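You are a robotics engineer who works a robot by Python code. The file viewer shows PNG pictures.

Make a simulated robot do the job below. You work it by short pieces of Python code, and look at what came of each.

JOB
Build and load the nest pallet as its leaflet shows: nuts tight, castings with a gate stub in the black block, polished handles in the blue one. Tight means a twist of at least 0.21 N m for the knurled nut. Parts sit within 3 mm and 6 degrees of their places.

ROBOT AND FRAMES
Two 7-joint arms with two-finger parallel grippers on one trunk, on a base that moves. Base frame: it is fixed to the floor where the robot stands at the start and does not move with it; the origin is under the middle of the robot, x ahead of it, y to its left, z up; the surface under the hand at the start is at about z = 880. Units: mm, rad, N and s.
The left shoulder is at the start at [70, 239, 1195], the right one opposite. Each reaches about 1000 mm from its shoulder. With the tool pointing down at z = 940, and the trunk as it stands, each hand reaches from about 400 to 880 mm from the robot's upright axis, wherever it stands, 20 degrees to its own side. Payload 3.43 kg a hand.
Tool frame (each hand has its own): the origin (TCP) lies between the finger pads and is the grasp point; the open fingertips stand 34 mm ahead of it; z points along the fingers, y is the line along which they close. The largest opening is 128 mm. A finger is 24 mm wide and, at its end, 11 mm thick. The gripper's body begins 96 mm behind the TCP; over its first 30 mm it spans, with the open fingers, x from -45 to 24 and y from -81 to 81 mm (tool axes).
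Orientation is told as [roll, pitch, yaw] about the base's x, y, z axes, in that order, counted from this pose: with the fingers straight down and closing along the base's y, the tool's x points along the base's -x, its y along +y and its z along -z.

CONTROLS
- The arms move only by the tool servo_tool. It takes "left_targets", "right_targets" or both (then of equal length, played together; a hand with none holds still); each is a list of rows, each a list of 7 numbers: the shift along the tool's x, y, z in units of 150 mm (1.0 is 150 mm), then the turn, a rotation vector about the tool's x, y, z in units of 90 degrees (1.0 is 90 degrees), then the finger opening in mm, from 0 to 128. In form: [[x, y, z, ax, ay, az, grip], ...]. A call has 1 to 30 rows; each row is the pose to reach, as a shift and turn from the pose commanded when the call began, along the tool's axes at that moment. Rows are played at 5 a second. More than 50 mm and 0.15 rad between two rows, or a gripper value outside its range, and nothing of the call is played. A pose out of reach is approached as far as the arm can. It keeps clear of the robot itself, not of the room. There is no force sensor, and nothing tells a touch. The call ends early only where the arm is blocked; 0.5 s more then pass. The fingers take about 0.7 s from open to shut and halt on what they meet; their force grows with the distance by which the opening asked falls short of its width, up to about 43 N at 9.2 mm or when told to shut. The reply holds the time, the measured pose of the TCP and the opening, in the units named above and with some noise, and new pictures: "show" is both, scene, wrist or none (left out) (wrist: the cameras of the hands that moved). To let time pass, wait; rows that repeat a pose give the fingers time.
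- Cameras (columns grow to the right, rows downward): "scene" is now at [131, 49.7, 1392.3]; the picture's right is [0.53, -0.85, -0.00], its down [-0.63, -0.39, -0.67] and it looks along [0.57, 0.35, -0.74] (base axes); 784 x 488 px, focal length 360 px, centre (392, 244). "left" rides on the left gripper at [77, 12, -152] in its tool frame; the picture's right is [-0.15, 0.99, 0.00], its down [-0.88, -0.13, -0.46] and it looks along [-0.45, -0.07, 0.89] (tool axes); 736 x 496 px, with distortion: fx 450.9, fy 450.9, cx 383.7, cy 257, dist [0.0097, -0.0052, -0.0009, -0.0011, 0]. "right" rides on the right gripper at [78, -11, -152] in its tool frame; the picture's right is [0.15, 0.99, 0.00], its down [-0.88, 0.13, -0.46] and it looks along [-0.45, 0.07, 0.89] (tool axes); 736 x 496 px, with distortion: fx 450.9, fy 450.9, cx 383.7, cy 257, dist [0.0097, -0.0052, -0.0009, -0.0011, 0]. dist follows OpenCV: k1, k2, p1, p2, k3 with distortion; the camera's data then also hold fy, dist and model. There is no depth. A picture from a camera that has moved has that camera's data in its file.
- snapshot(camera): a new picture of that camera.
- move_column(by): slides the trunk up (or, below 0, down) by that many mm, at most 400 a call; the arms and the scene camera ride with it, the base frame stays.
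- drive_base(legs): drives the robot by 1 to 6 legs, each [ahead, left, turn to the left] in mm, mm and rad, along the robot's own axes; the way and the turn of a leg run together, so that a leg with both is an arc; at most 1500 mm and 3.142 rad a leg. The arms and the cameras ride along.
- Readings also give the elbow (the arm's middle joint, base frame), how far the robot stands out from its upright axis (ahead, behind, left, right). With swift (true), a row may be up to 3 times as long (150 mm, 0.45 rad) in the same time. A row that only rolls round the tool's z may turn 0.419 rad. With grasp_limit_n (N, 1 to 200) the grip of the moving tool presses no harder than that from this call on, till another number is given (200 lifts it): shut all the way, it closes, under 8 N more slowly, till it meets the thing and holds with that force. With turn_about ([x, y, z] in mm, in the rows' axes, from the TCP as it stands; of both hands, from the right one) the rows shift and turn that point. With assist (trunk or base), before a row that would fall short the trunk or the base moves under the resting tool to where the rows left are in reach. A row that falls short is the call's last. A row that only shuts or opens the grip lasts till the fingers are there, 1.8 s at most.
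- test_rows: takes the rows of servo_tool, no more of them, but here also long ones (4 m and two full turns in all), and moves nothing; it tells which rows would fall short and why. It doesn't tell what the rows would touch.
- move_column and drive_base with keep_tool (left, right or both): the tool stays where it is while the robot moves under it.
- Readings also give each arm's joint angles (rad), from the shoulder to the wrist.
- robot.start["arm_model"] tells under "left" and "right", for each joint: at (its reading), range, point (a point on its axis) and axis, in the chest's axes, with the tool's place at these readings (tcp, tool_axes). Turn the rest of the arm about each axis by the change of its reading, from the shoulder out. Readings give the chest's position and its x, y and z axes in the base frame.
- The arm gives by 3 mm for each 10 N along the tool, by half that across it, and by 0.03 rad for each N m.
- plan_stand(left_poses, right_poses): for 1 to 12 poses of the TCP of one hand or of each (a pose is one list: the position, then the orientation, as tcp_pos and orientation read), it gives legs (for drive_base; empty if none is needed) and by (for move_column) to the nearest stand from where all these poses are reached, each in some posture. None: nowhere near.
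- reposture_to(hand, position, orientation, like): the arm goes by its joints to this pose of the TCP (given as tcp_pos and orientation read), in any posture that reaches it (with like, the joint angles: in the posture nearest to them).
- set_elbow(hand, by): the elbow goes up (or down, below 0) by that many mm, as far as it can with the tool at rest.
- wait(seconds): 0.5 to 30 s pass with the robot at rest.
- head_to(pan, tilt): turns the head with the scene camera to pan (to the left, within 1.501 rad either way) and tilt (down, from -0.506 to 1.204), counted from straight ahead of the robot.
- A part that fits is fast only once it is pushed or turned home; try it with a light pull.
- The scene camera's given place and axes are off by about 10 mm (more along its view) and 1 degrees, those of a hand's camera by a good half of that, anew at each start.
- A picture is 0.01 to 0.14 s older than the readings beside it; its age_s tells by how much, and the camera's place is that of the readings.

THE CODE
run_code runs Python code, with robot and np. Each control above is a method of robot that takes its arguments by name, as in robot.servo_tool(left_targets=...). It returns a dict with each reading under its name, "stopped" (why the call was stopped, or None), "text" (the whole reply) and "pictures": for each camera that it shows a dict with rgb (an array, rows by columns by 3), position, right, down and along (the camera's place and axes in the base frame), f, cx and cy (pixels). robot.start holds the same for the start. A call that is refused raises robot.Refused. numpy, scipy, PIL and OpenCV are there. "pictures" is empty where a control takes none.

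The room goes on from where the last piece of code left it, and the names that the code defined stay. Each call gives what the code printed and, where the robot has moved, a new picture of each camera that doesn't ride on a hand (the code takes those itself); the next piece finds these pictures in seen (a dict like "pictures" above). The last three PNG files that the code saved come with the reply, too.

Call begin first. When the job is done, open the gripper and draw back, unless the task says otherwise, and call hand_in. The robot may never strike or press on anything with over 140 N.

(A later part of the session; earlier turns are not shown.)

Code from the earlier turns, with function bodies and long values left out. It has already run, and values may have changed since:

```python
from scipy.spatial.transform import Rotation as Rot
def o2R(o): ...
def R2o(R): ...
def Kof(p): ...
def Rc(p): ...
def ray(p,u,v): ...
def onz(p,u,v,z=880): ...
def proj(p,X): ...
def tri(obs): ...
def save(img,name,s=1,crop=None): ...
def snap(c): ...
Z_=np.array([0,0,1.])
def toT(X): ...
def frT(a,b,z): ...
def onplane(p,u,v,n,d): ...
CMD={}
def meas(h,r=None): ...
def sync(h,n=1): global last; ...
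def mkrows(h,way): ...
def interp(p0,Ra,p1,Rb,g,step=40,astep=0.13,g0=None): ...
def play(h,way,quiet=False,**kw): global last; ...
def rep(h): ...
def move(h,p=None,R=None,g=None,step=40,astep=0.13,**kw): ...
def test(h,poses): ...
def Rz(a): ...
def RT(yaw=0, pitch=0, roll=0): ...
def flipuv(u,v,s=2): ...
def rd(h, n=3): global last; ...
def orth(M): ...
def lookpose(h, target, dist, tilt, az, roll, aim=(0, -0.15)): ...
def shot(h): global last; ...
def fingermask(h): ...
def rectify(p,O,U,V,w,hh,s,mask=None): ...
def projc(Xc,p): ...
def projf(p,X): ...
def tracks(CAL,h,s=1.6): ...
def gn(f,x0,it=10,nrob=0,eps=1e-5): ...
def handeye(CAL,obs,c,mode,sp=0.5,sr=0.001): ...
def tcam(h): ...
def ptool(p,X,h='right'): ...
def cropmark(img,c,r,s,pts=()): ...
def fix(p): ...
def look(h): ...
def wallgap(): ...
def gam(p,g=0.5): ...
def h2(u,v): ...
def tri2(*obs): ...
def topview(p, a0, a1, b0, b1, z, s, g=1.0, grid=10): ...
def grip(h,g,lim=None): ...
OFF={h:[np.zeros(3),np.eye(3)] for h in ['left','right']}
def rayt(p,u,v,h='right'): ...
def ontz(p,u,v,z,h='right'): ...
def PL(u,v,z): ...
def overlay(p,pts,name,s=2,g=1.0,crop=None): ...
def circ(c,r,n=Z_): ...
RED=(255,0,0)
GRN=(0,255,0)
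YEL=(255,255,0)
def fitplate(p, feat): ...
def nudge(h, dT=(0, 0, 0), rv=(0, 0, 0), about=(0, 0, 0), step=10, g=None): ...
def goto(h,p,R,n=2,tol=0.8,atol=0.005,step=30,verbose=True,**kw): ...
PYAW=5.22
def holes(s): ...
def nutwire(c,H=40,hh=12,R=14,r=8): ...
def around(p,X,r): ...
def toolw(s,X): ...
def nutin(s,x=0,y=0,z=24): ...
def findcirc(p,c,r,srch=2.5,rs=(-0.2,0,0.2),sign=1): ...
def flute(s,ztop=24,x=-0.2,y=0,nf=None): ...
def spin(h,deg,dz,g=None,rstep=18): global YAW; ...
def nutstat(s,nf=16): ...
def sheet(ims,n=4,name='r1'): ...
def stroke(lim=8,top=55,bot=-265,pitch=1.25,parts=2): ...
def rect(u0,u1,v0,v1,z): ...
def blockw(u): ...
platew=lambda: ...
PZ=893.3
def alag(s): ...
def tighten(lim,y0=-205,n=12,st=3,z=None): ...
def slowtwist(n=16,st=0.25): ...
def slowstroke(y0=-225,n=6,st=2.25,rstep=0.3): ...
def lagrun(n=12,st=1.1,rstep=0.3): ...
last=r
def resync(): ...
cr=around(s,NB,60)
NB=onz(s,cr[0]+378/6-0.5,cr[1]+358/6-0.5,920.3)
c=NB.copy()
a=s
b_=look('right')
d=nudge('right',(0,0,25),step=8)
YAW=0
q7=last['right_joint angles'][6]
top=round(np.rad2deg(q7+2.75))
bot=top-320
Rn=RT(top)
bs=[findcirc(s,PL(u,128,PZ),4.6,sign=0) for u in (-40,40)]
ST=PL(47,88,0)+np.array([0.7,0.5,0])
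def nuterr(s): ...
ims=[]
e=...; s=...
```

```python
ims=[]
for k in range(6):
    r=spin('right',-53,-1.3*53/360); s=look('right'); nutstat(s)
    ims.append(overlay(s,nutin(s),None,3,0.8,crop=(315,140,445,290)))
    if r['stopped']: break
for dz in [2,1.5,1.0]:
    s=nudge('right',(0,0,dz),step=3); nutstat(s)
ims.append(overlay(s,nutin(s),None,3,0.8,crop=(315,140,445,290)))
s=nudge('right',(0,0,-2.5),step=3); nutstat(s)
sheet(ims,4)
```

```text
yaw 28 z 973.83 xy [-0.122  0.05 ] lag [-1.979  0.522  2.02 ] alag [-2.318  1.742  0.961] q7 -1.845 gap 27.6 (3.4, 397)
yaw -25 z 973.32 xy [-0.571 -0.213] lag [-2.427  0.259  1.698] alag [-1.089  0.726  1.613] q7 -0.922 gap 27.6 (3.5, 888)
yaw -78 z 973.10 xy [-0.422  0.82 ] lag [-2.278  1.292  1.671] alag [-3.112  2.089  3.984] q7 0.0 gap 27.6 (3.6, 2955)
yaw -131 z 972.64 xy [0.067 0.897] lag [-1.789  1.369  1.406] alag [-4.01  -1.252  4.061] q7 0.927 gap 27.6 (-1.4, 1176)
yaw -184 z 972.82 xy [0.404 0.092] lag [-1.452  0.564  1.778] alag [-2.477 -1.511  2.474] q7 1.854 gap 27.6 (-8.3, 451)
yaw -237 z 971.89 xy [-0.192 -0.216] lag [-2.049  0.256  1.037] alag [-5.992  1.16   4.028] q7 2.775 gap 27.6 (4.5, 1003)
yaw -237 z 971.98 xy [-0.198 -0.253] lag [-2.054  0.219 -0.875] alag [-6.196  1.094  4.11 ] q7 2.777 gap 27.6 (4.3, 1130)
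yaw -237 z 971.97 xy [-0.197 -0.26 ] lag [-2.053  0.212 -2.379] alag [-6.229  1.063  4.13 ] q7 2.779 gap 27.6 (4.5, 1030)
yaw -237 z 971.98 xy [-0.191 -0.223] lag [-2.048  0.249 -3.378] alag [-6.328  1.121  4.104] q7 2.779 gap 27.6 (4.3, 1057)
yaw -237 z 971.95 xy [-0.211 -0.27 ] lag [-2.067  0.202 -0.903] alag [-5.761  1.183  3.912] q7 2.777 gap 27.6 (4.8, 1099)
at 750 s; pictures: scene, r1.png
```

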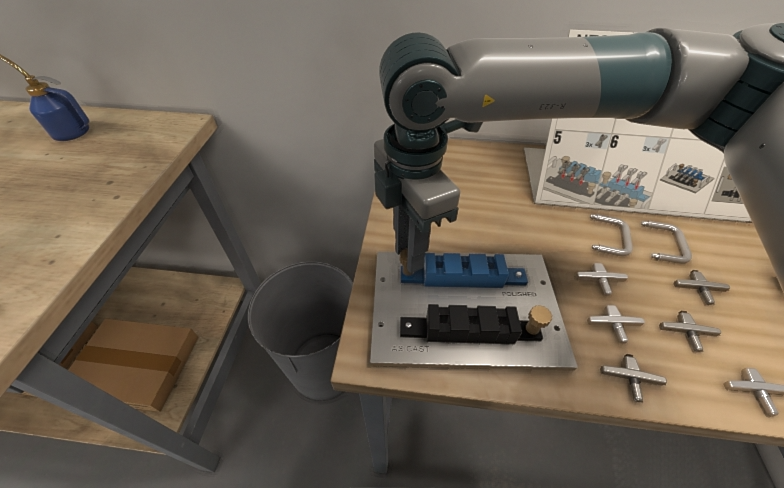

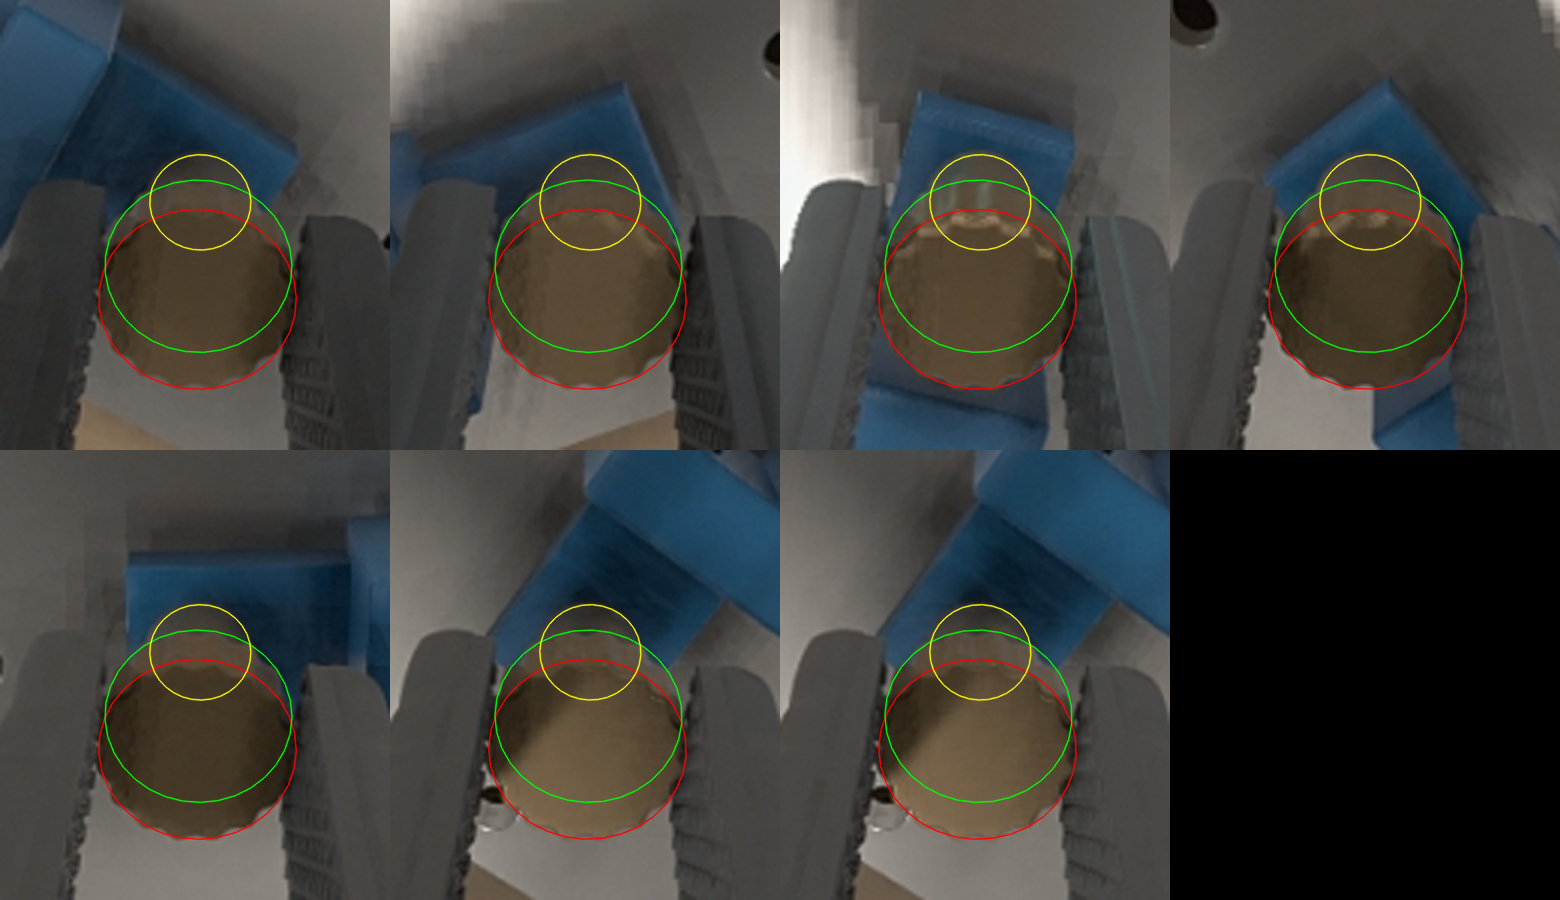

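```python
LOG=[]
for i in range(4):
    o=stroke(lim=12,top=81,bot=-239,pitch=1.4); LOG.append(o)
    if o is None: break
sheet([overlay(s,nutin(s),None,2.5,0.8,crop=(315,140,445,290)) for j in (0,1,2) for o in LOG if o for s in [o[j]]],4)
```

```text
gap 39.9
gap 27.9
yaw 81 z 972.85 xy [-0.022  0.635] lag [-1.879  1.107 -0.003] alag [-3.508  0.357 -4.016] q7 -2.761 gap 27.9 (0.7, 1022)
yaw -79 z 971.40 xy [ 0.405 -0.16 ] lag [-1.452  0.312 -0.827] alag [-1.973 -1.333 -5.759] q7 0.033 gap 27.9 (6.4, 1110)
yaw -239 z 971.65 xy [-0.145  0.345] lag [-2.001  0.817  0.04 ] alag [ 0.896  4.212 -4.062] q7 2.817 gap 27.9 (4.8, 749)
gap 39.5
gap 27.6
yaw 81 z 971.19 xy [ 0.295 -0.247] lag [-1.562  0.225 -0.421] alag [-2.884  3.056 -2.134] q7 -2.766 gap 27.6 (8.8, 1808)
yaw -79 z 970.94 xy [ 0.352 -0.66 ] lag [-1.505 -0.188 -0.043] alag [ 0.439  1.973 -1.586] q7 0.024 gap 27.6 (10.3, 2107)
yaw -239 z 969.28 xy [0.884 0.299] lag [-0.972  0.771 -1.082] alag [-1.28   2.705 -5.317] q7 2.819 gap 27.6 (10.9, 1395)
gap 39.7
gap 27.7
yaw 81 z 970.66 xy [-0.025  0.545] lag [-1.881  1.017  0.297] alag [-2.04   4.516 -1.785] q7 -2.768 gap 27.7 (-7.6, 1027)
yaw -79 z 969.39 xy [0.054 0.462] lag [-1.802  0.934 -0.349] alag [-2.526  0.579  2.04 ] q7 0.023 gap 27.7 (-7.4, 2592)
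yaw -239 z 968.93 xy [ 0.21  -0.435] lag [-1.646  0.038 -0.189] alag [ 1.188  0.884 -1.922] q7 2.82 gap 27.7 (-6.8, 1397)
gap 39.7
gap 27.9
yaw 81 z 968.87 xy [ 0.449 -0.03 ] lag [-1.407  0.443 -0.248] alag [-0.52   3.157  1.01 ] q7 -2.766 gap 27.9 (-2.0, 2868)
yaw -79 z 967.93 xy [ 0.043 -0.101] lag [-1.813  0.371 -0.567] alag [ 0.224  2.961 -7.4  ] q7 0.03 gap 27.9 (-3.2, 3284)
yaw -239 z 968.36 xy [ 0.275 -0.256] lag [-1.581  0.216  0.48 ] alag [-0.468  1.243  2.399] q7 2.813 gap 27.5 (-7.1, 1320)
at 805 s; pictures: scene, r1.png
```

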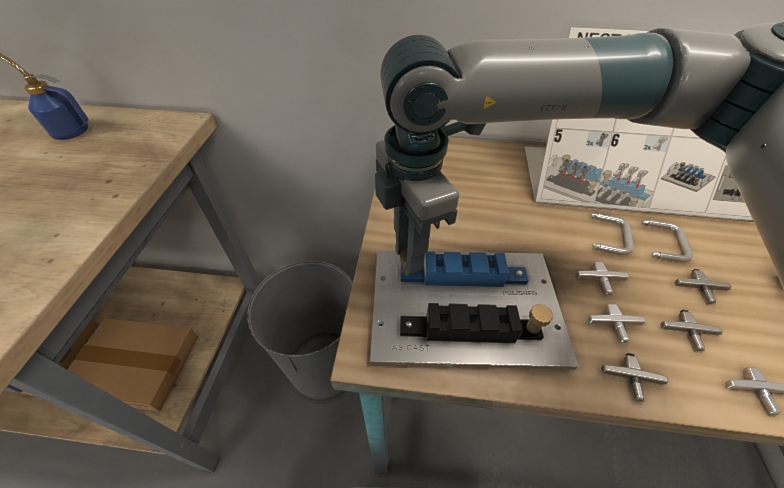

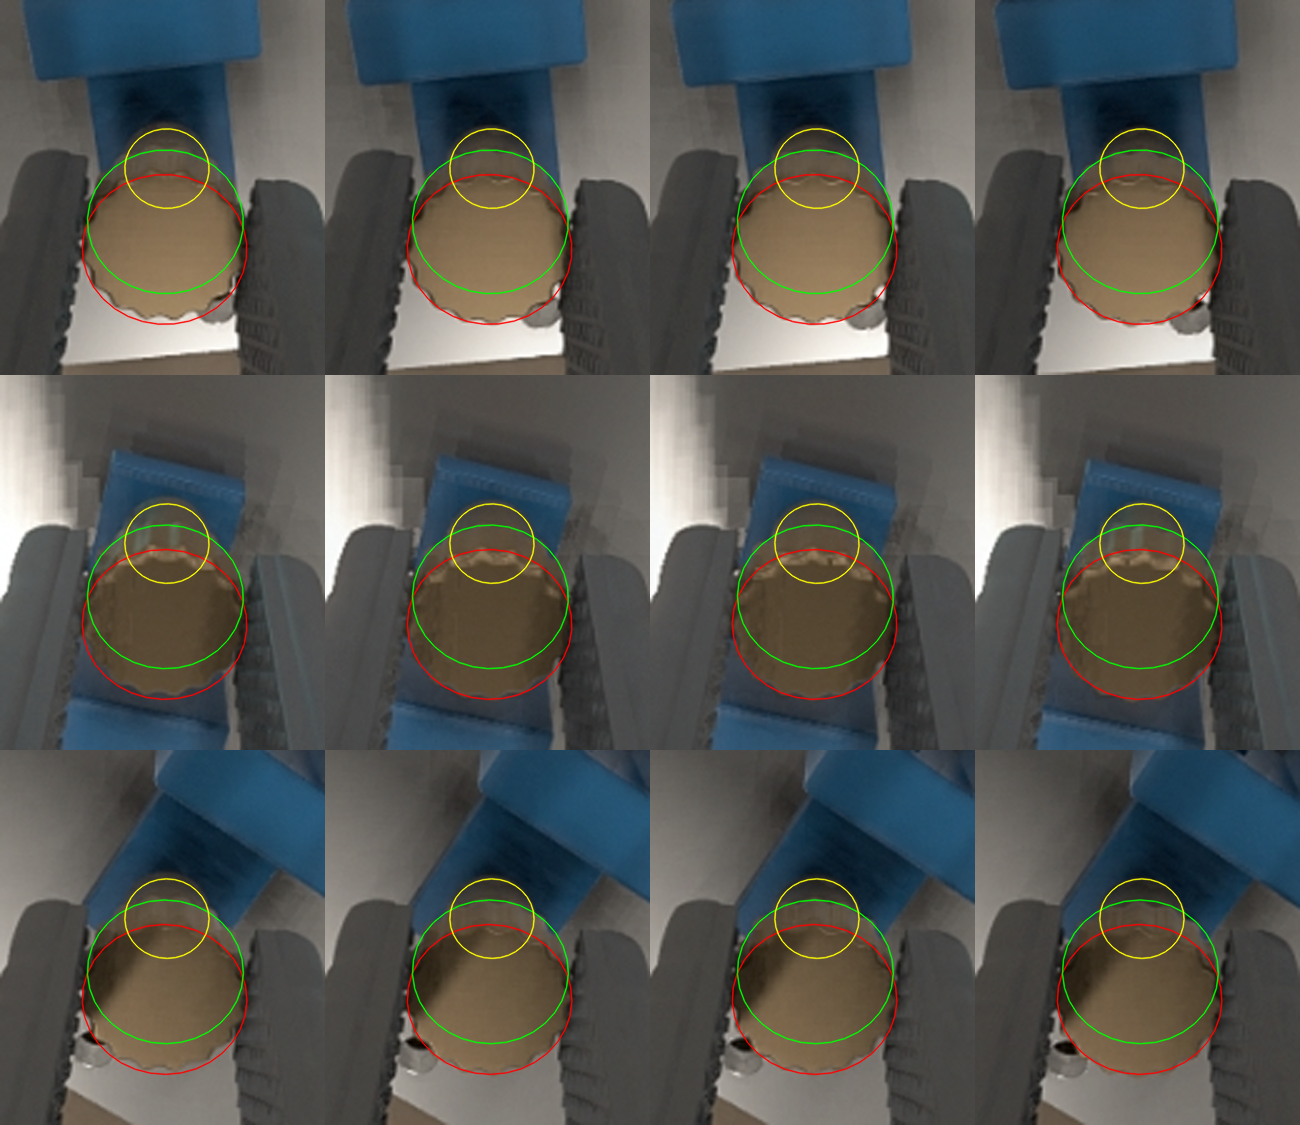

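```python
def flute2(s,ztop=24):
    # best centre by strength of the 16th harmonic
    best=None
    for x in np.arange(-1.2,1.21,0.3):
        f=flute(s,ztop,x,0,16)
        if best is None or f[1]>best[1]: best=f
    return best
def hardstroke(y0,n,st=10,rstep=2.5):
    grip('right',38); spin('right',y0+3-YAW,0,rstep=22); spin('right',-3,0)
    grip('right',0,200); s=look('right'); f0=flute2(s)[0]; A=[];L=[];Q=[]
    for k in range(n):
        spin('right',-st,0,rstep=rstep); s=look('right'); f=flute2(s); L.append(alag(s))
        A.append(((f[0]-f0+st)+6)%22.5-6); f0=f[0]; Q.append(f[1])
    print('adv',np.round(A,1),'sum %.1f'%sum(A),'\n lag',np.round(L,1),'mean %.1f'%np.mean(L),'amp',min(Q),'gap',s['gap'],toT(s['tp']-CMD['right'][0]),s['tp'][2]); return s
s=hardstroke(81,16,10)
s=hardstroke(81,16,10)
for i in range(3): s=hardstroke(81,6,2.25,0.3)
print(nuterr(s))
```

```text
gap 37.6
gap 27.1
adv [ 9.8  8.8  7.8  6.7  5.9  0.7 -0.5  2.3  0.5  0.5  0.9  0.3  1.1  0.5  1.2  0.5] sum 47.0 
 lag [ 6.7  9.9  7.3  6.7  6.9  7.4  9.6 12.6  9.8  5.   9.9  6.3  9.3 12.  11.2  8.5] mean 8.7 amp 321 gap 27.2 [-1.808  0.749 -0.274] 967.6021974835126
gap 38.3
gap 27.1
adv [-1.   2.5  1.1  0.4  2.9 -4.7  4.5  1.2  0.6  0.2 -0.1  1.3  0.8  1.   0.9  0.1] sum 11.7 
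 lag [ 5.   4.6  9.5  8.6  8.2  9.   7.3 11.6  8.   6.7  4.3  7.9 10.9 12.3  7.7  6.7] mean 8.0 amp 239 gap 27.2 [-2.208  0.764 -0.377] 967.4985269739519
gap 38.2
gap 27.2
adv [1.1 0.3 1.2 0.8 0.8 1.8] sum 6.0 
 lag [10.1  4.6  8.9 13.3  5.7  6.2] mean 8.1 amp 1765 gap 27.2 [-1.029 -0.721 -1.379] 966.4964181290081
gap 38.0
gap 27.4
adv [1.3 0.9 0.2 0.5 0.6 1.3] sum 4.9 
 lag [ 5.9  8.2  7.  11.1  6.  11. ] mean 8.2 amp 1754 gap 27.3 [-1.645  0.715  0.647] 968.5232218571335
gap 38.2
gap 27.1
adv [ 0.3  0.6  1.2  0.5 -0.2  0.8] sum 3.2 
 lag [6.1 7.  9.5 8.3 7.7 6.3] mean 7.5 amp 1528 gap 27.1 [-1.344  0.267  0.67 ] 968.5460717389064
(array([ -0.157,  -1.092, 904.546]), (np.float64(0.5926814570049133), array([1.4, 1.5, 0. ]), 4.6))
at 932 s; pictures: scene
```

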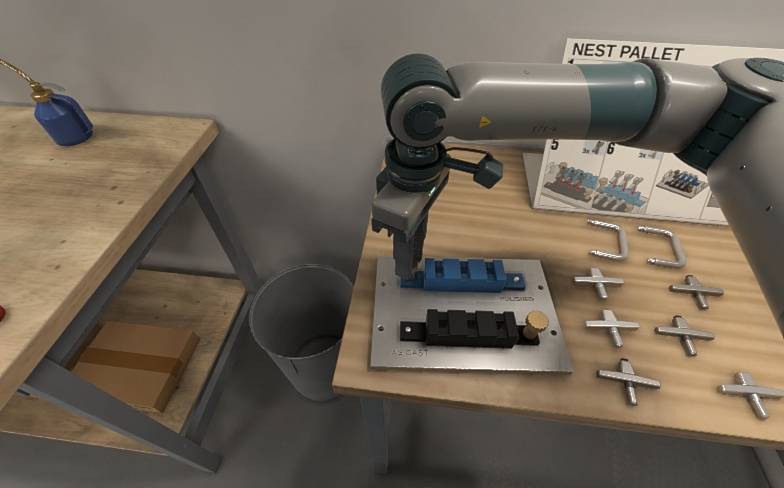

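```python
grip('right',42); nudge('right',(0,0,90),step=20); spin('right',0-YAW,0,rstep=22)
r=robot.drive_base(legs=[[0,0,-0.12],[-150,-60,0]]); last=r; print(r['stopped'],r['robot x, y, heading'],toT([*r['robot x, y, heading'][:2],0]))
resync(); OFF['right']=[np.zeros(3),np.eye(3)]
move('right',frT(720,370,1040),RT(0,10),g=128); H1=look('right')
move('right',frT(700,340,1030),RT(-90,0)); H2=look('right')
move('right',frT(570,340,1030),RT(-90,0)); H3=look('right')
save(H1,'r1',2);save(H2,'r2',2);save(H3,'r3',2)
```

```text
gap 42.1
None [-244.5, 602.7, 0.346] [-25.888 649.89    0.   ]
right pos [ 549.6  591.9 1041.2] T [ 717.607  370.737 1041.2  ] err [-2.501 -0.117  1.2  ] aerr [-0.003 -0.001 -0.006] gap 127.8 q [1.656, 0.67, -1.494, 1.393, -1.646, 1.58, -2.414]
right pos [ 542.9  556.3 1029.7] T [ 699.244  339.511 1029.7  ] err [-0.546 -0.716 -0.3  ] aerr [ 0.002  0.003 -0.003] gap 127.8 q [1.649, 0.667, -1.497, 1.272, -1.546, 1.702, -0.953]
right pos [ 420.5  511.5 1030.3] T [ 568.905  338.821 1030.3  ] err [-0.631 -1.48   0.3  ] aerr [ 0.002 -0.    -0.005] gap 127.8 q [1.635, 0.909, -1.457, 1.812, -1.494, 1.716, -0.653]
at 949 s; pictures: scene, r1.png, r2.png, r3.png
```

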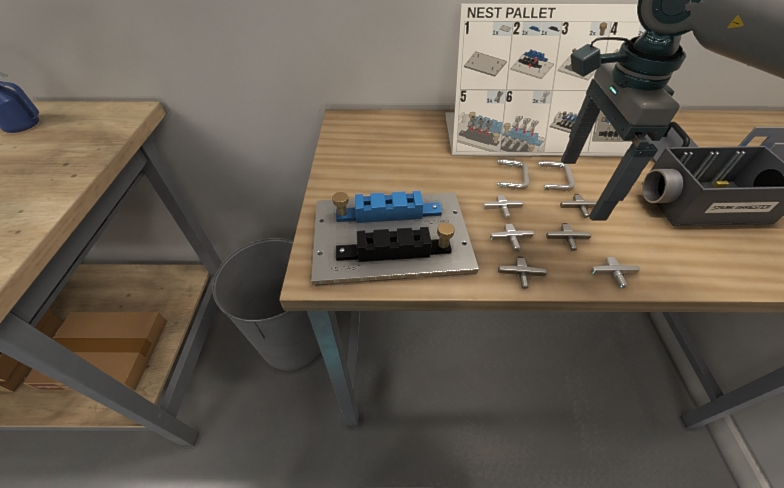

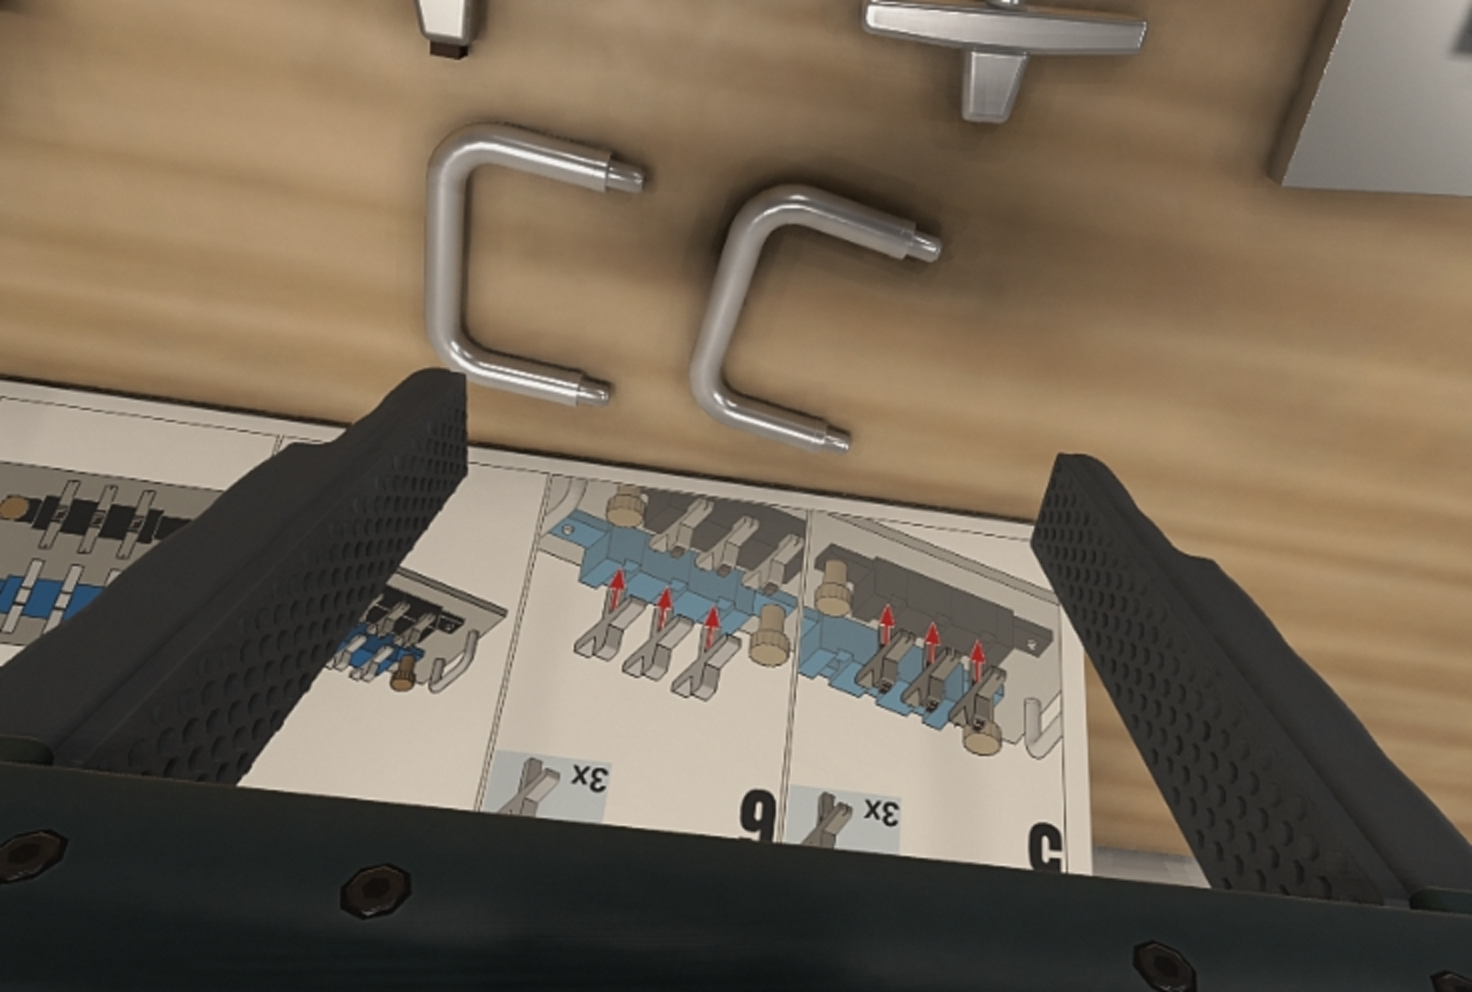

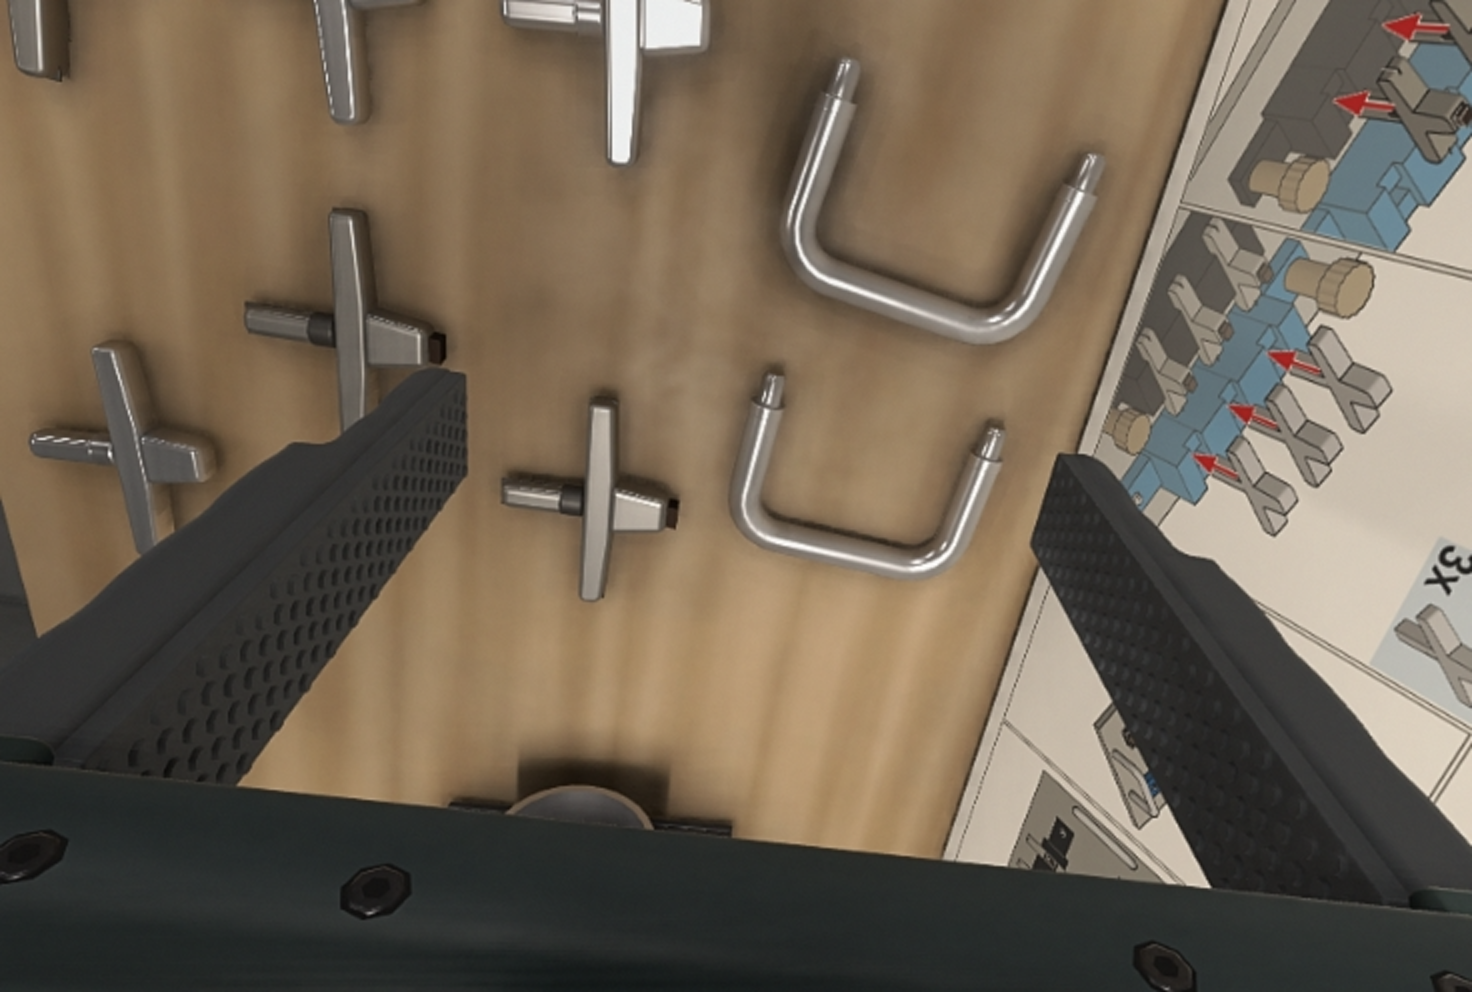

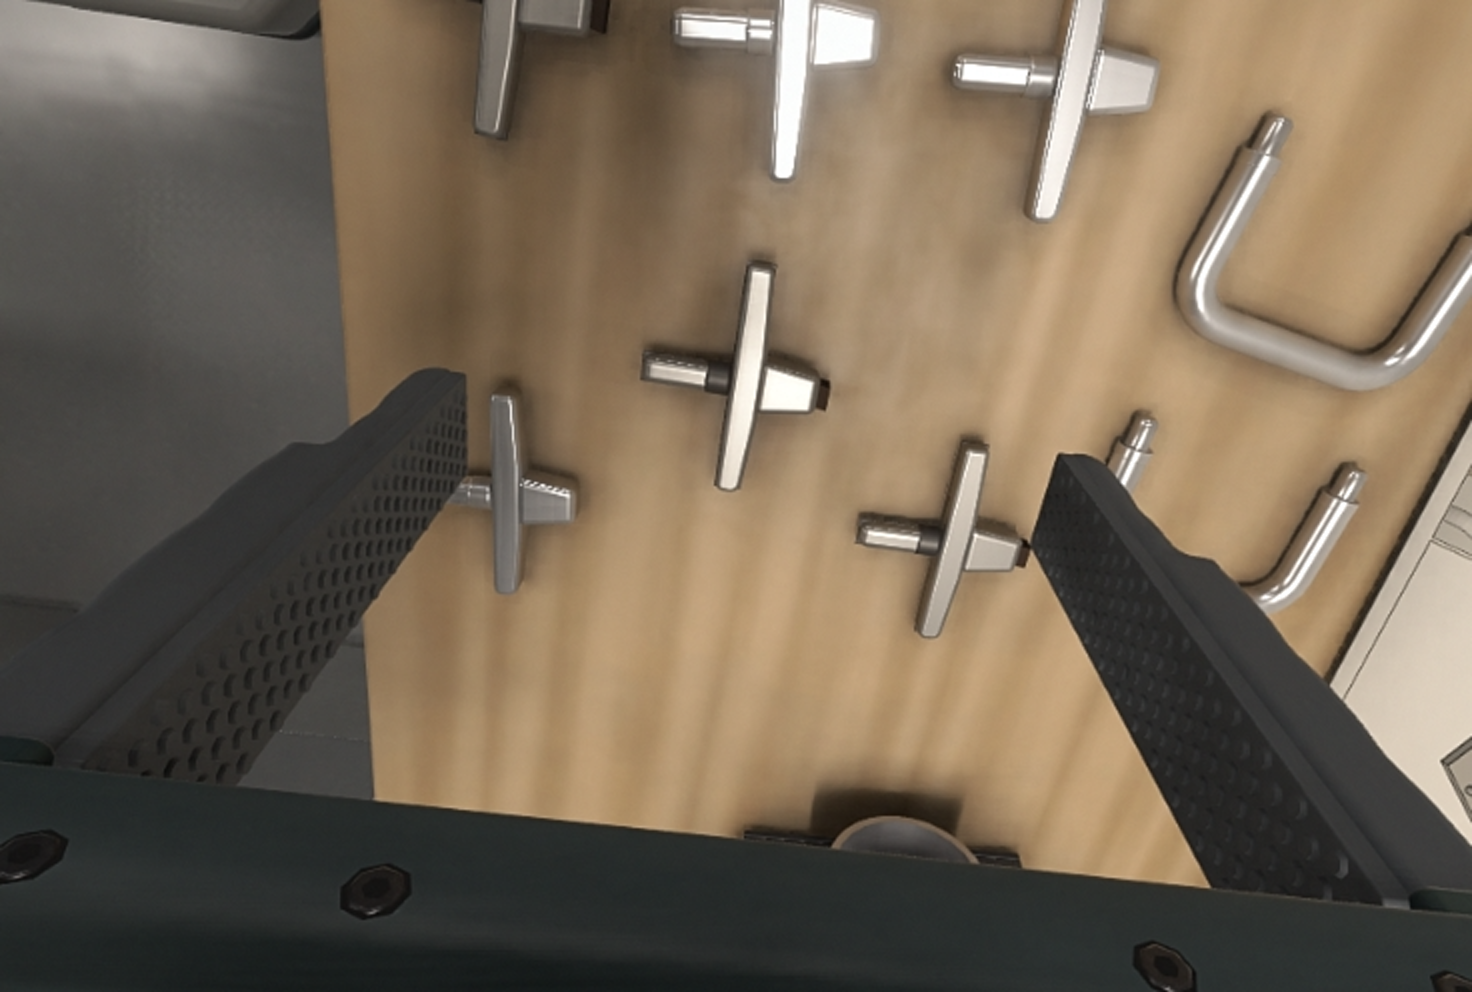

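```python
save(np.vstack([topview(p,690,810,270,460,886.5,4.2,1.0) for p in (H1,H2)]),'r1')
for n,o in dict(u1near=[(H1,(941,248)),(H2,(848,60)),(H3,(1278,113))],u1far=[(H1,(851,442)),(H2,(1094,154))],u2near=[(H1,(643,181)),(H2,(774,372)),(H3,(1147,413))],u2far=[(H1,(610,394)),(H2,(997,424)),(H3,(1354,465))]).items():
    X,e=tri2(*o);print(n,toT(X),e)
move('right',frT(560,420,1050),RT(-90,0)); H4=look('right')
move('right',frT(560,370,1050),RT(-180,0)); H5=look('right')
save(np.hstack([topview(p,440,700,230,490,892,3.1,1.0,20) for p in (H4,H5)]),'r2')
```

```text
u1near [712.646 423.281 883.586] 2.6
u1far [790.214 407.493 886.495] 1.3
u2near [704.582 325.844 883.168] 1.9
u2far [785.096 316.651 880.991] 1.0
right pos [ 384.4  585.3 1049.8] T [ 559.938  420.487 1049.8  ] err [-0.223  0.437 -0.2  ] aerr [ 0.    -0.001 -0.005] gap 127.8 q [1.674, 0.768, -1.454, 1.854, -1.447, 1.728, -0.463]
right pos [ 402.   537.3 1049.5] T [ 560.238  369.363 1049.5  ] err [ 0.44  -0.519 -0.5  ] aerr [ 0.002 -0.    -0.004] gap 127.8 q [1.707, 0.869, -1.515, 1.85, -1.442, 1.695, 1.0]
at 955 s; pictures: scene, r1.png, r2.png
```

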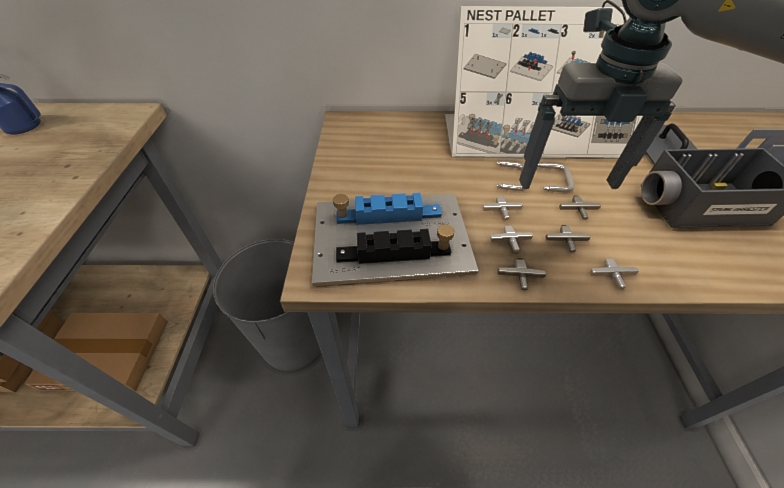

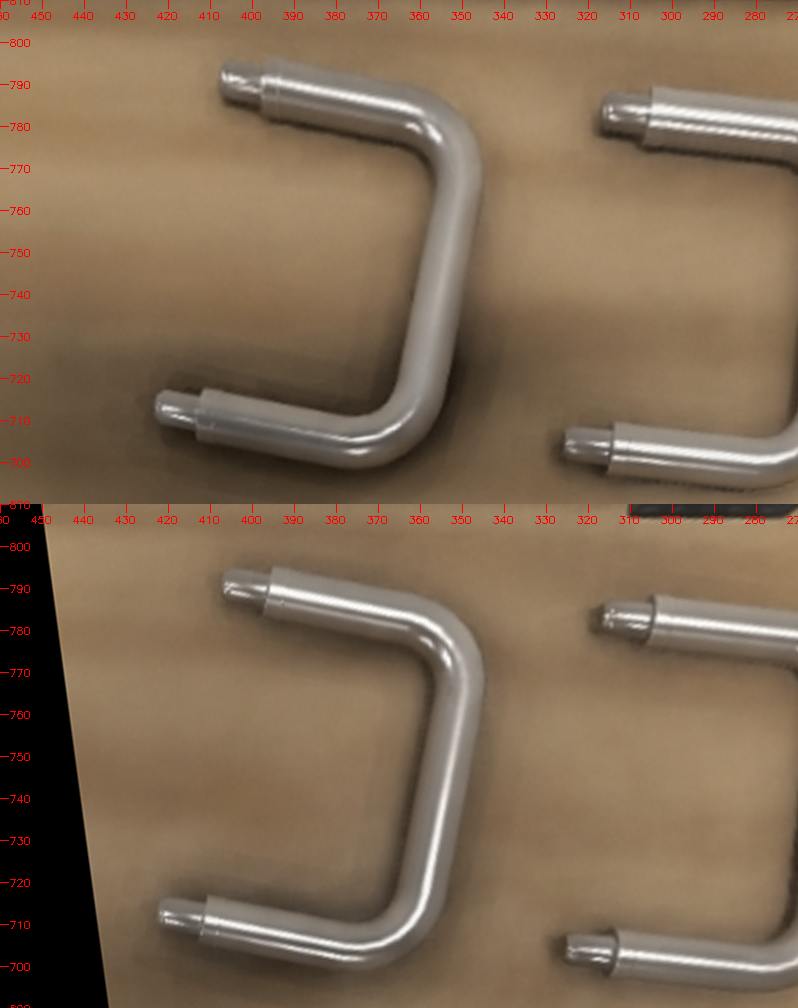

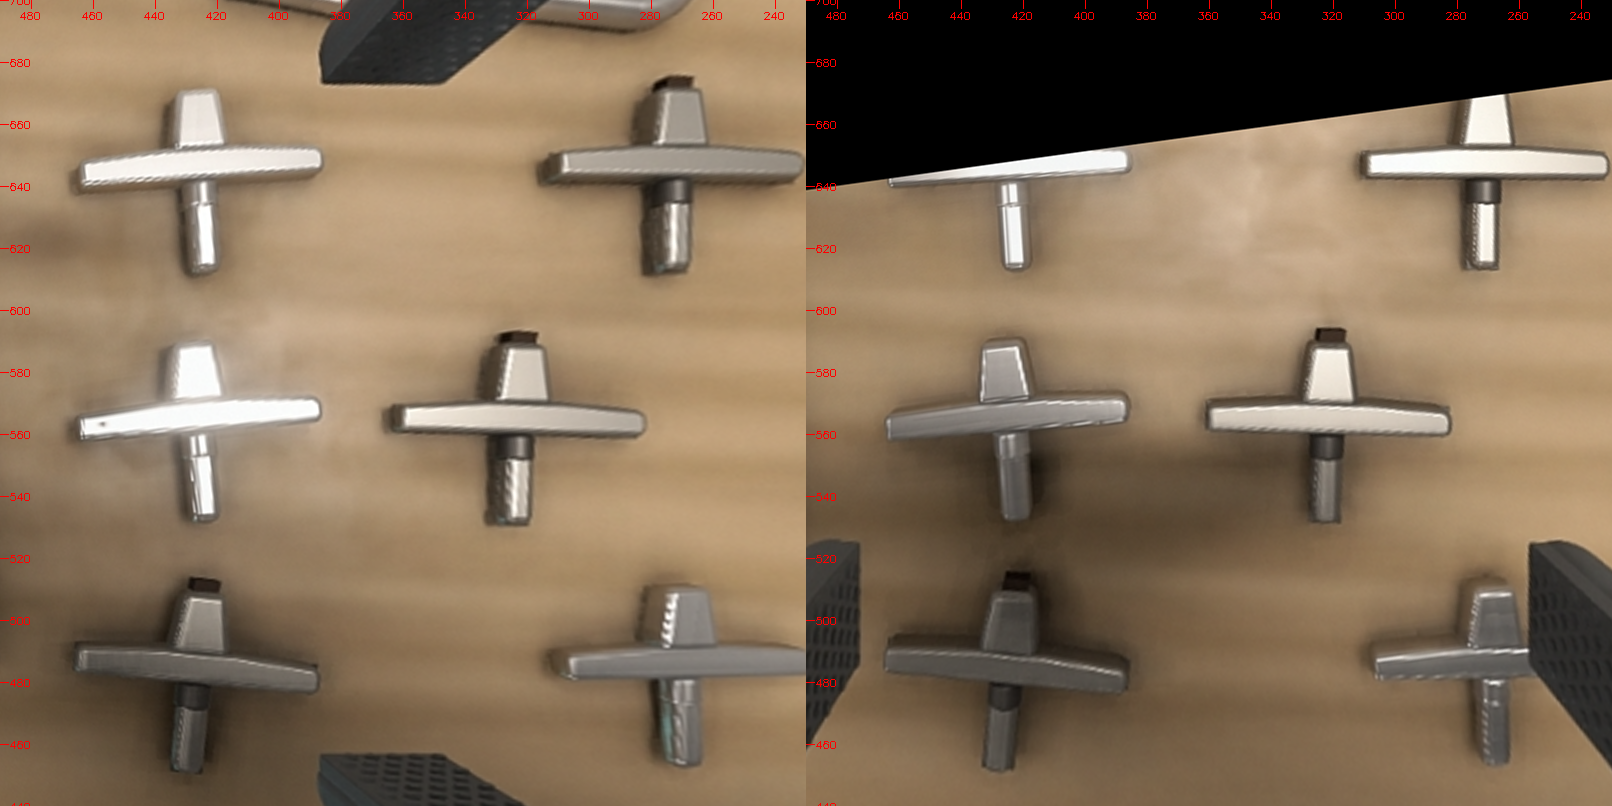

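```python
s2=np.sqrt(0.5); UC=np.array([8.5,0,30.5]); LT=np.array([-s2,0,s2])
def poseat(P,R,t=UC): return np.array(P)-R@t,R
Rpick=RT(-270-11.2,45); Ppick=frT(745,378.5,886.7)
pk=poseat(Ppick,Rpick)
pr=poseat(PL(0,-128,PZ+26),RT(-90+PYAW,-45)); pl=poseat(PL(0,128,PZ+26),RT(-270+PYAW,-45))
test('right',[(frT(700,360,1050),RT(-230,0)),(pk[0]+Z_*80,Rpick),pk,(pk[0]+Z_*120,Rpick),(frT(620,430,1080),RT(-180,0)),(pr[0]+Z_*80,pr[1]),pr])
test('right',[(frT(620,600,1080),RT(-240,0)),(pl[0]+Z_*80,pl[1]),pl])
f=lambda p:list(p[0])+list(R2o(p[1]))
print(robot.plan_stand(right_poses=[f(pl),f((pl[0]+Z_*80,pl[1]))])['text'])
print(robot.plan_stand(left_poses=[f(pl),f((pl[0]+Z_*80,pl[1]))])['text'])
```

```text
every row is in reach
right hand would fall short: row 4, 5 (row 4: joint 2, 6 at its end (1 is at the shoulder); short by 30.0 mm and 0.122 rad; no clear posture reaches the last pose from here; it does with the base 71.0 mm ahead and 71.0 to the left; it does with the tool turned by [0.244, 0.105, 0.0] rad about the base axes; with assist the robot looks for a place from which the rows are in reach)
legs: [[75.0, 150.0, 0.0]]
by: 0.0
legs: []
by: 0.0
at 955 s; pictures: scene
```

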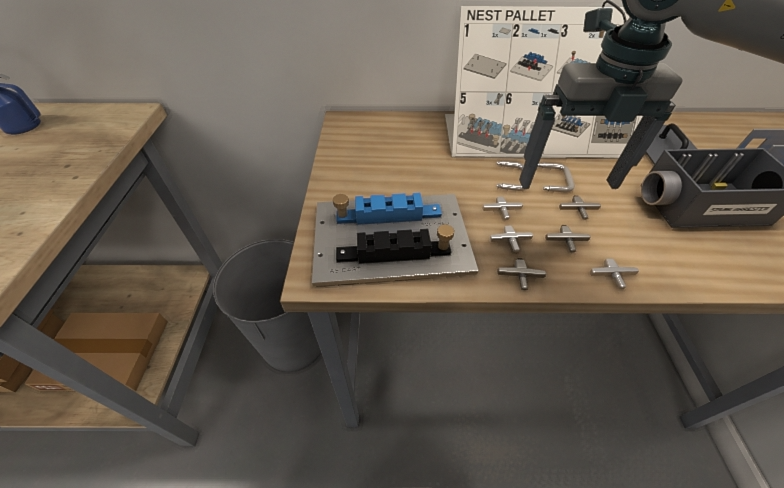

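```python
def uwire(O,W,L):
    # O: midpoint between the shoulders; W: along bar; L: legs' direction
    N=np.cross(W,L); out=[]
    for sg in (-1,1):
        S=O+sg*40*W
        out+=[(circ(S,6,L),GRN),(circ(S+9.5*L,4,L),RED),([S+11*L],RED)]
    t=np.linspace(0,np.pi/2,8)[:,None]
    path=np.vstack([[O-40*W],O-26*W-34*L-14*(np.cos(t)*W+np.sin(t)*L),O+26*W-34*L+14*(np.sin(t)*W-np.cos(t)*L),[O+40*W]])
    return out+[(path,YEL)]
def dirT(deg): return frT(np.cos(np.deg2rad(deg)),np.sin(np.deg2rad(deg)),0)
TZ=880.7
UO=frT(750.0,404.0,TZ+6); UW=dirT(-11.2); UL=dirT(78.8)
Ppick=UO-26*UL; pk=poseat(Ppick,Rpick)
move('right',frT(700,360,1050),RT(-230,0),g=112); print(toT(last['right_elbow']))
move('right',pk[0]+Z_*90,Rpick,step=25); print(toT(last['right_elbow']))
s=goto('right',pk[0]+Z_*35,Rpick,step=15); G1=s; print(toT(last['right_elbow']),s['q'])
overlay(s,uwire(UO,UW,UL),'r1',2)
```

```text
right pos [ 536.1  576.5 1048.8] T [ 699.689  360.82  1048.8  ] err [-0.571  0.666 -1.2  ] aerr [ 0.004  0.    -0.001] gap 111.8 q [1.695, 0.639, -1.543, 1.278, -1.504, 1.691, 1.522]
[ 406.625  181.809 1242.2  ]
right pos [ 573.1  592.7 1004.3] T [ 739.989  363.529 1004.3  ] err [-1.925 -0.38   0.023] aerr [-0.003 -0.004 -0.004] gap 111.8 q [1.393, 0.777, -1.271, 1.093, -1.065, 1.299, 1.991]
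[ 372.963  136.429 1148.4  ]
right at [741.65  363.808 949.391] err [-0.278  0.573  0.114] aerr [-2.966 -2.74  -3.597] it 2 off [0.176 0.24  0.434] gap 111.8
[ 370.679  140.121 1120.   ] [1.316, 0.759, -1.274, 1.061, -1.068, 1.248, 1.925]
at 964 s; pictures: scene, r1.png
```

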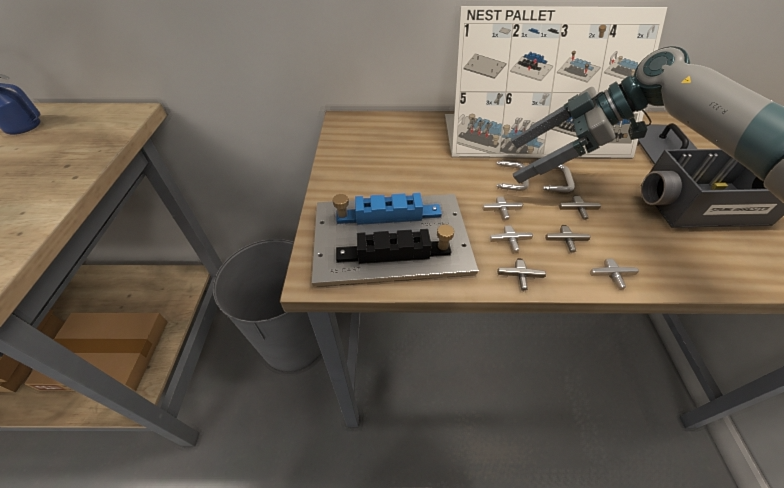

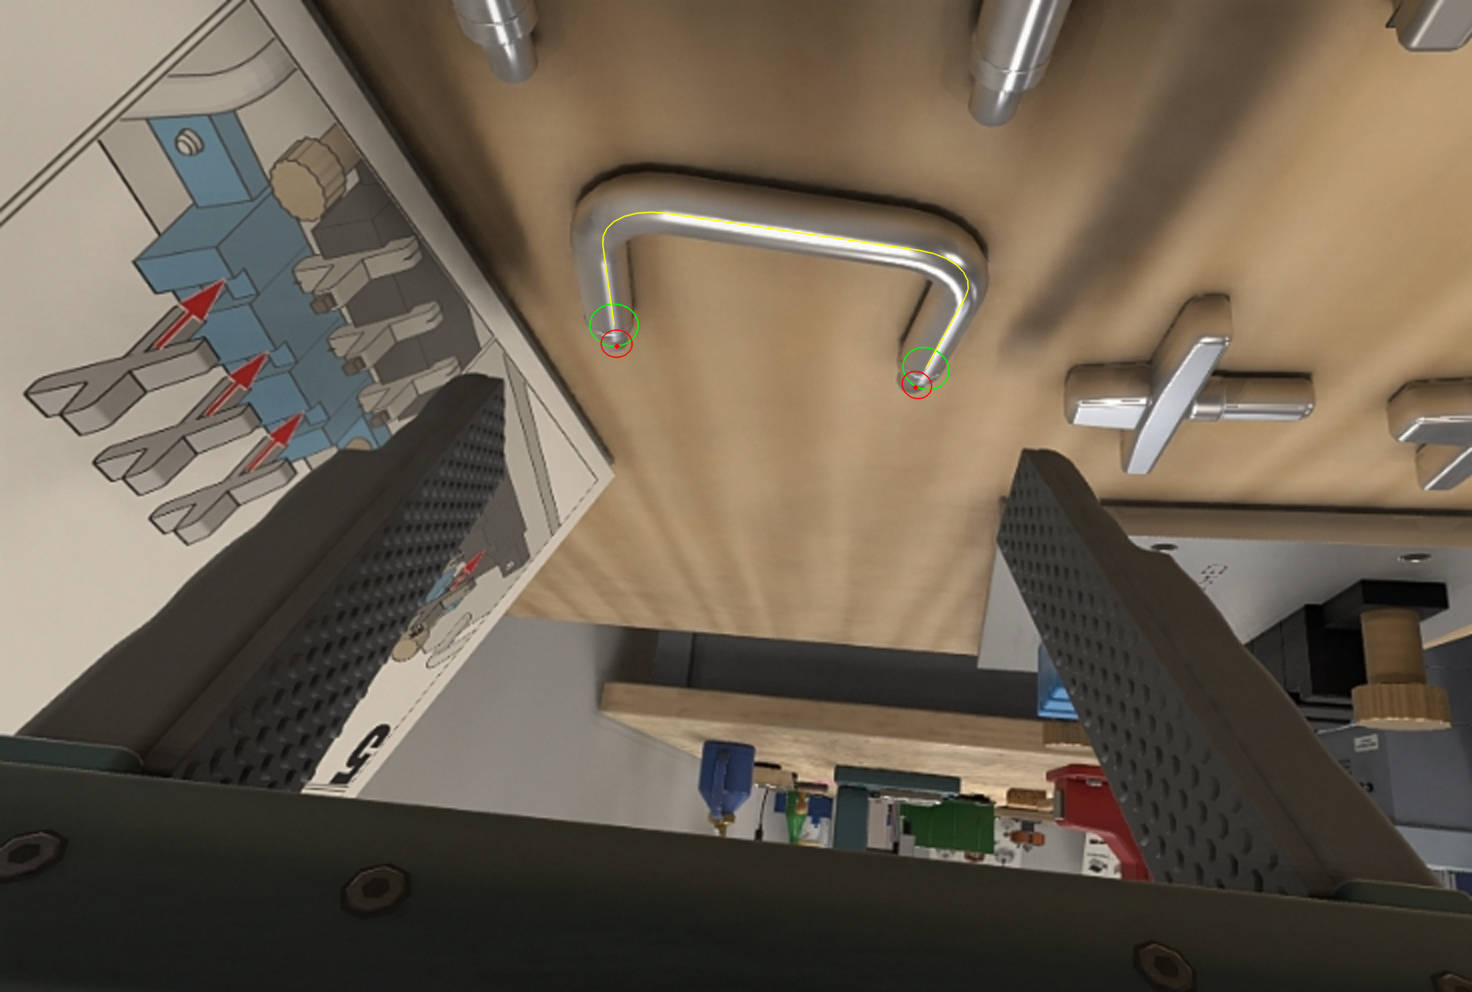

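```python
UO=UO+0.7*UW; pk=poseat(UO-26*UL,Rpick)
move('right',g=106,quiet=True)
s=goto('right',pk[0]+Z_*5,Rpick,step=10)
def lowest(s): return min(toolw(s,(12,sg*s['gap']/2,34))[2] for sg in (-1,1))
l0=(s['tp']-CMD['right'][0])[2]
for k in range(9):
    s=nudge('right',(0,0,-1.2),step=3); lag=(s['tp']-CMD['right'][0])[2]
    print('corner z %.2f lag %.2f'%(lowest(s),lag),Rot.from_matrix(s['tR']@Rpick.T).as_rotvec())
    if lag>max(l0,0)+1.5: break
overlay(s,uwire(UO,UW,UL),'r1',3,crop=(180,100,600,330))
```

```text
right at [742.247 363.688 919.109] err [-0.368  0.589 -0.168] aerr [0.534 2.436 4.245] it 2 off [0.394 0.045 0.016] gap 106.0
corner z 885.04 lag 0.20 [-0.     0.003  0.004]
corner z 884.11 lag 0.51 [-0.001  0.003  0.003]
corner z 881.81 lag -0.64 [-0.     0.003  0.003]
corner z 881.92 lag 0.69 [-0.     0.003  0.003]
corner z 880.90 lag 0.79 [0.    0.002 0.002]
corner z 879.72 lag 0.81 [0.001 0.002 0.003]
corner z 879.53 lag 1.74 [ 0.003 -0.     0.001]
corner z 880.01 lag 3.40 [ 0.005 -0.     0.001]
at 978 s; pictures: scene, r1.png
```

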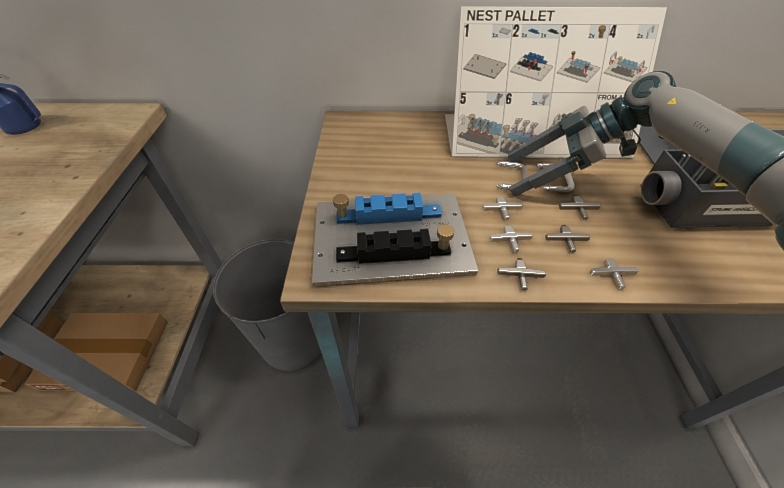

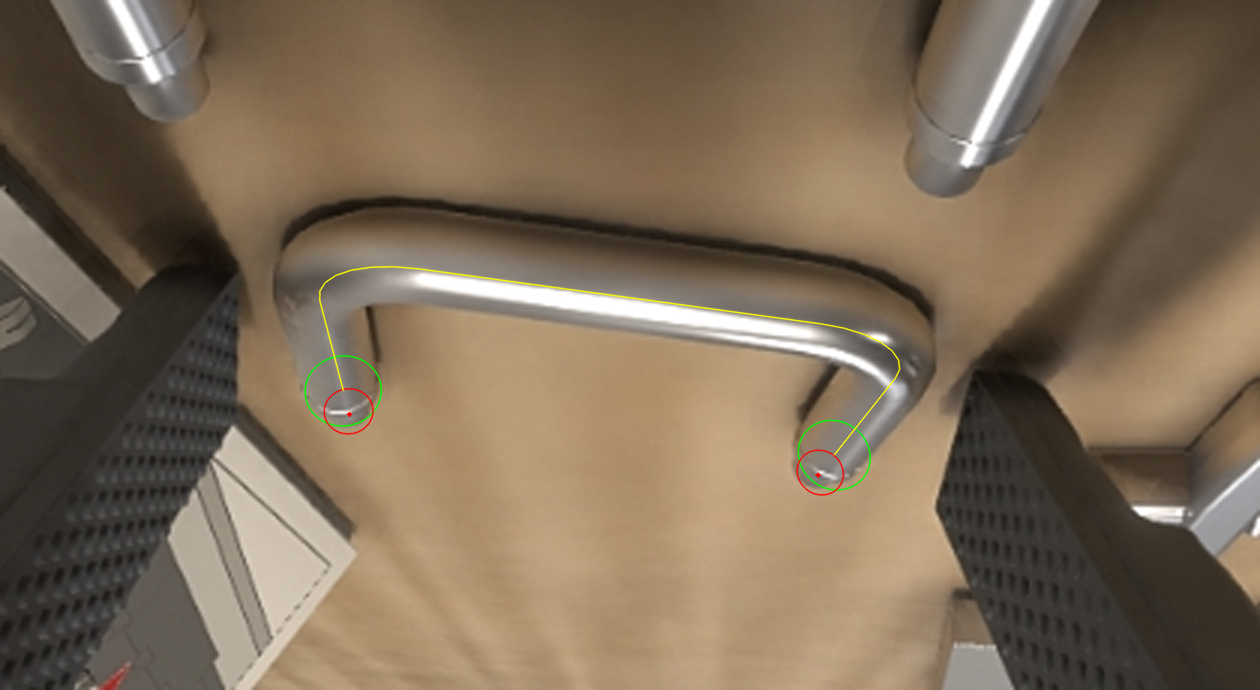

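```python
s=nudge('right',(0,0,3.6),step=3); print(lowest(s)); G2=s
grip('right',97); grip('right',0,200); G3=look('right'); print(lowest(G3))
G4=nudge('right',(0,0,20),step=6); print(G4['gap'])
def totool(s,X): return s['tR'].T@(np.array(X)-s['tp'])
UOt=totool(G3,UO); print(UOt); UOt[1]=0
def uin(s,O,L=LT): return uwire(toolw(s,O),s['tR'][:,1],s['tR']@L)
save(np.vstack([overlay(p,uin(p,UOt),None,3.5,crop=(220,140,540,290)) for p in (G3,G4)]),'r1')
```

```text
880.6691764993523
gap 96.9
gap 89.5
880.6998764543068
89.5
[-10.256   0.148  48.031]
at 984 s; pictures: scene, r1.png
```

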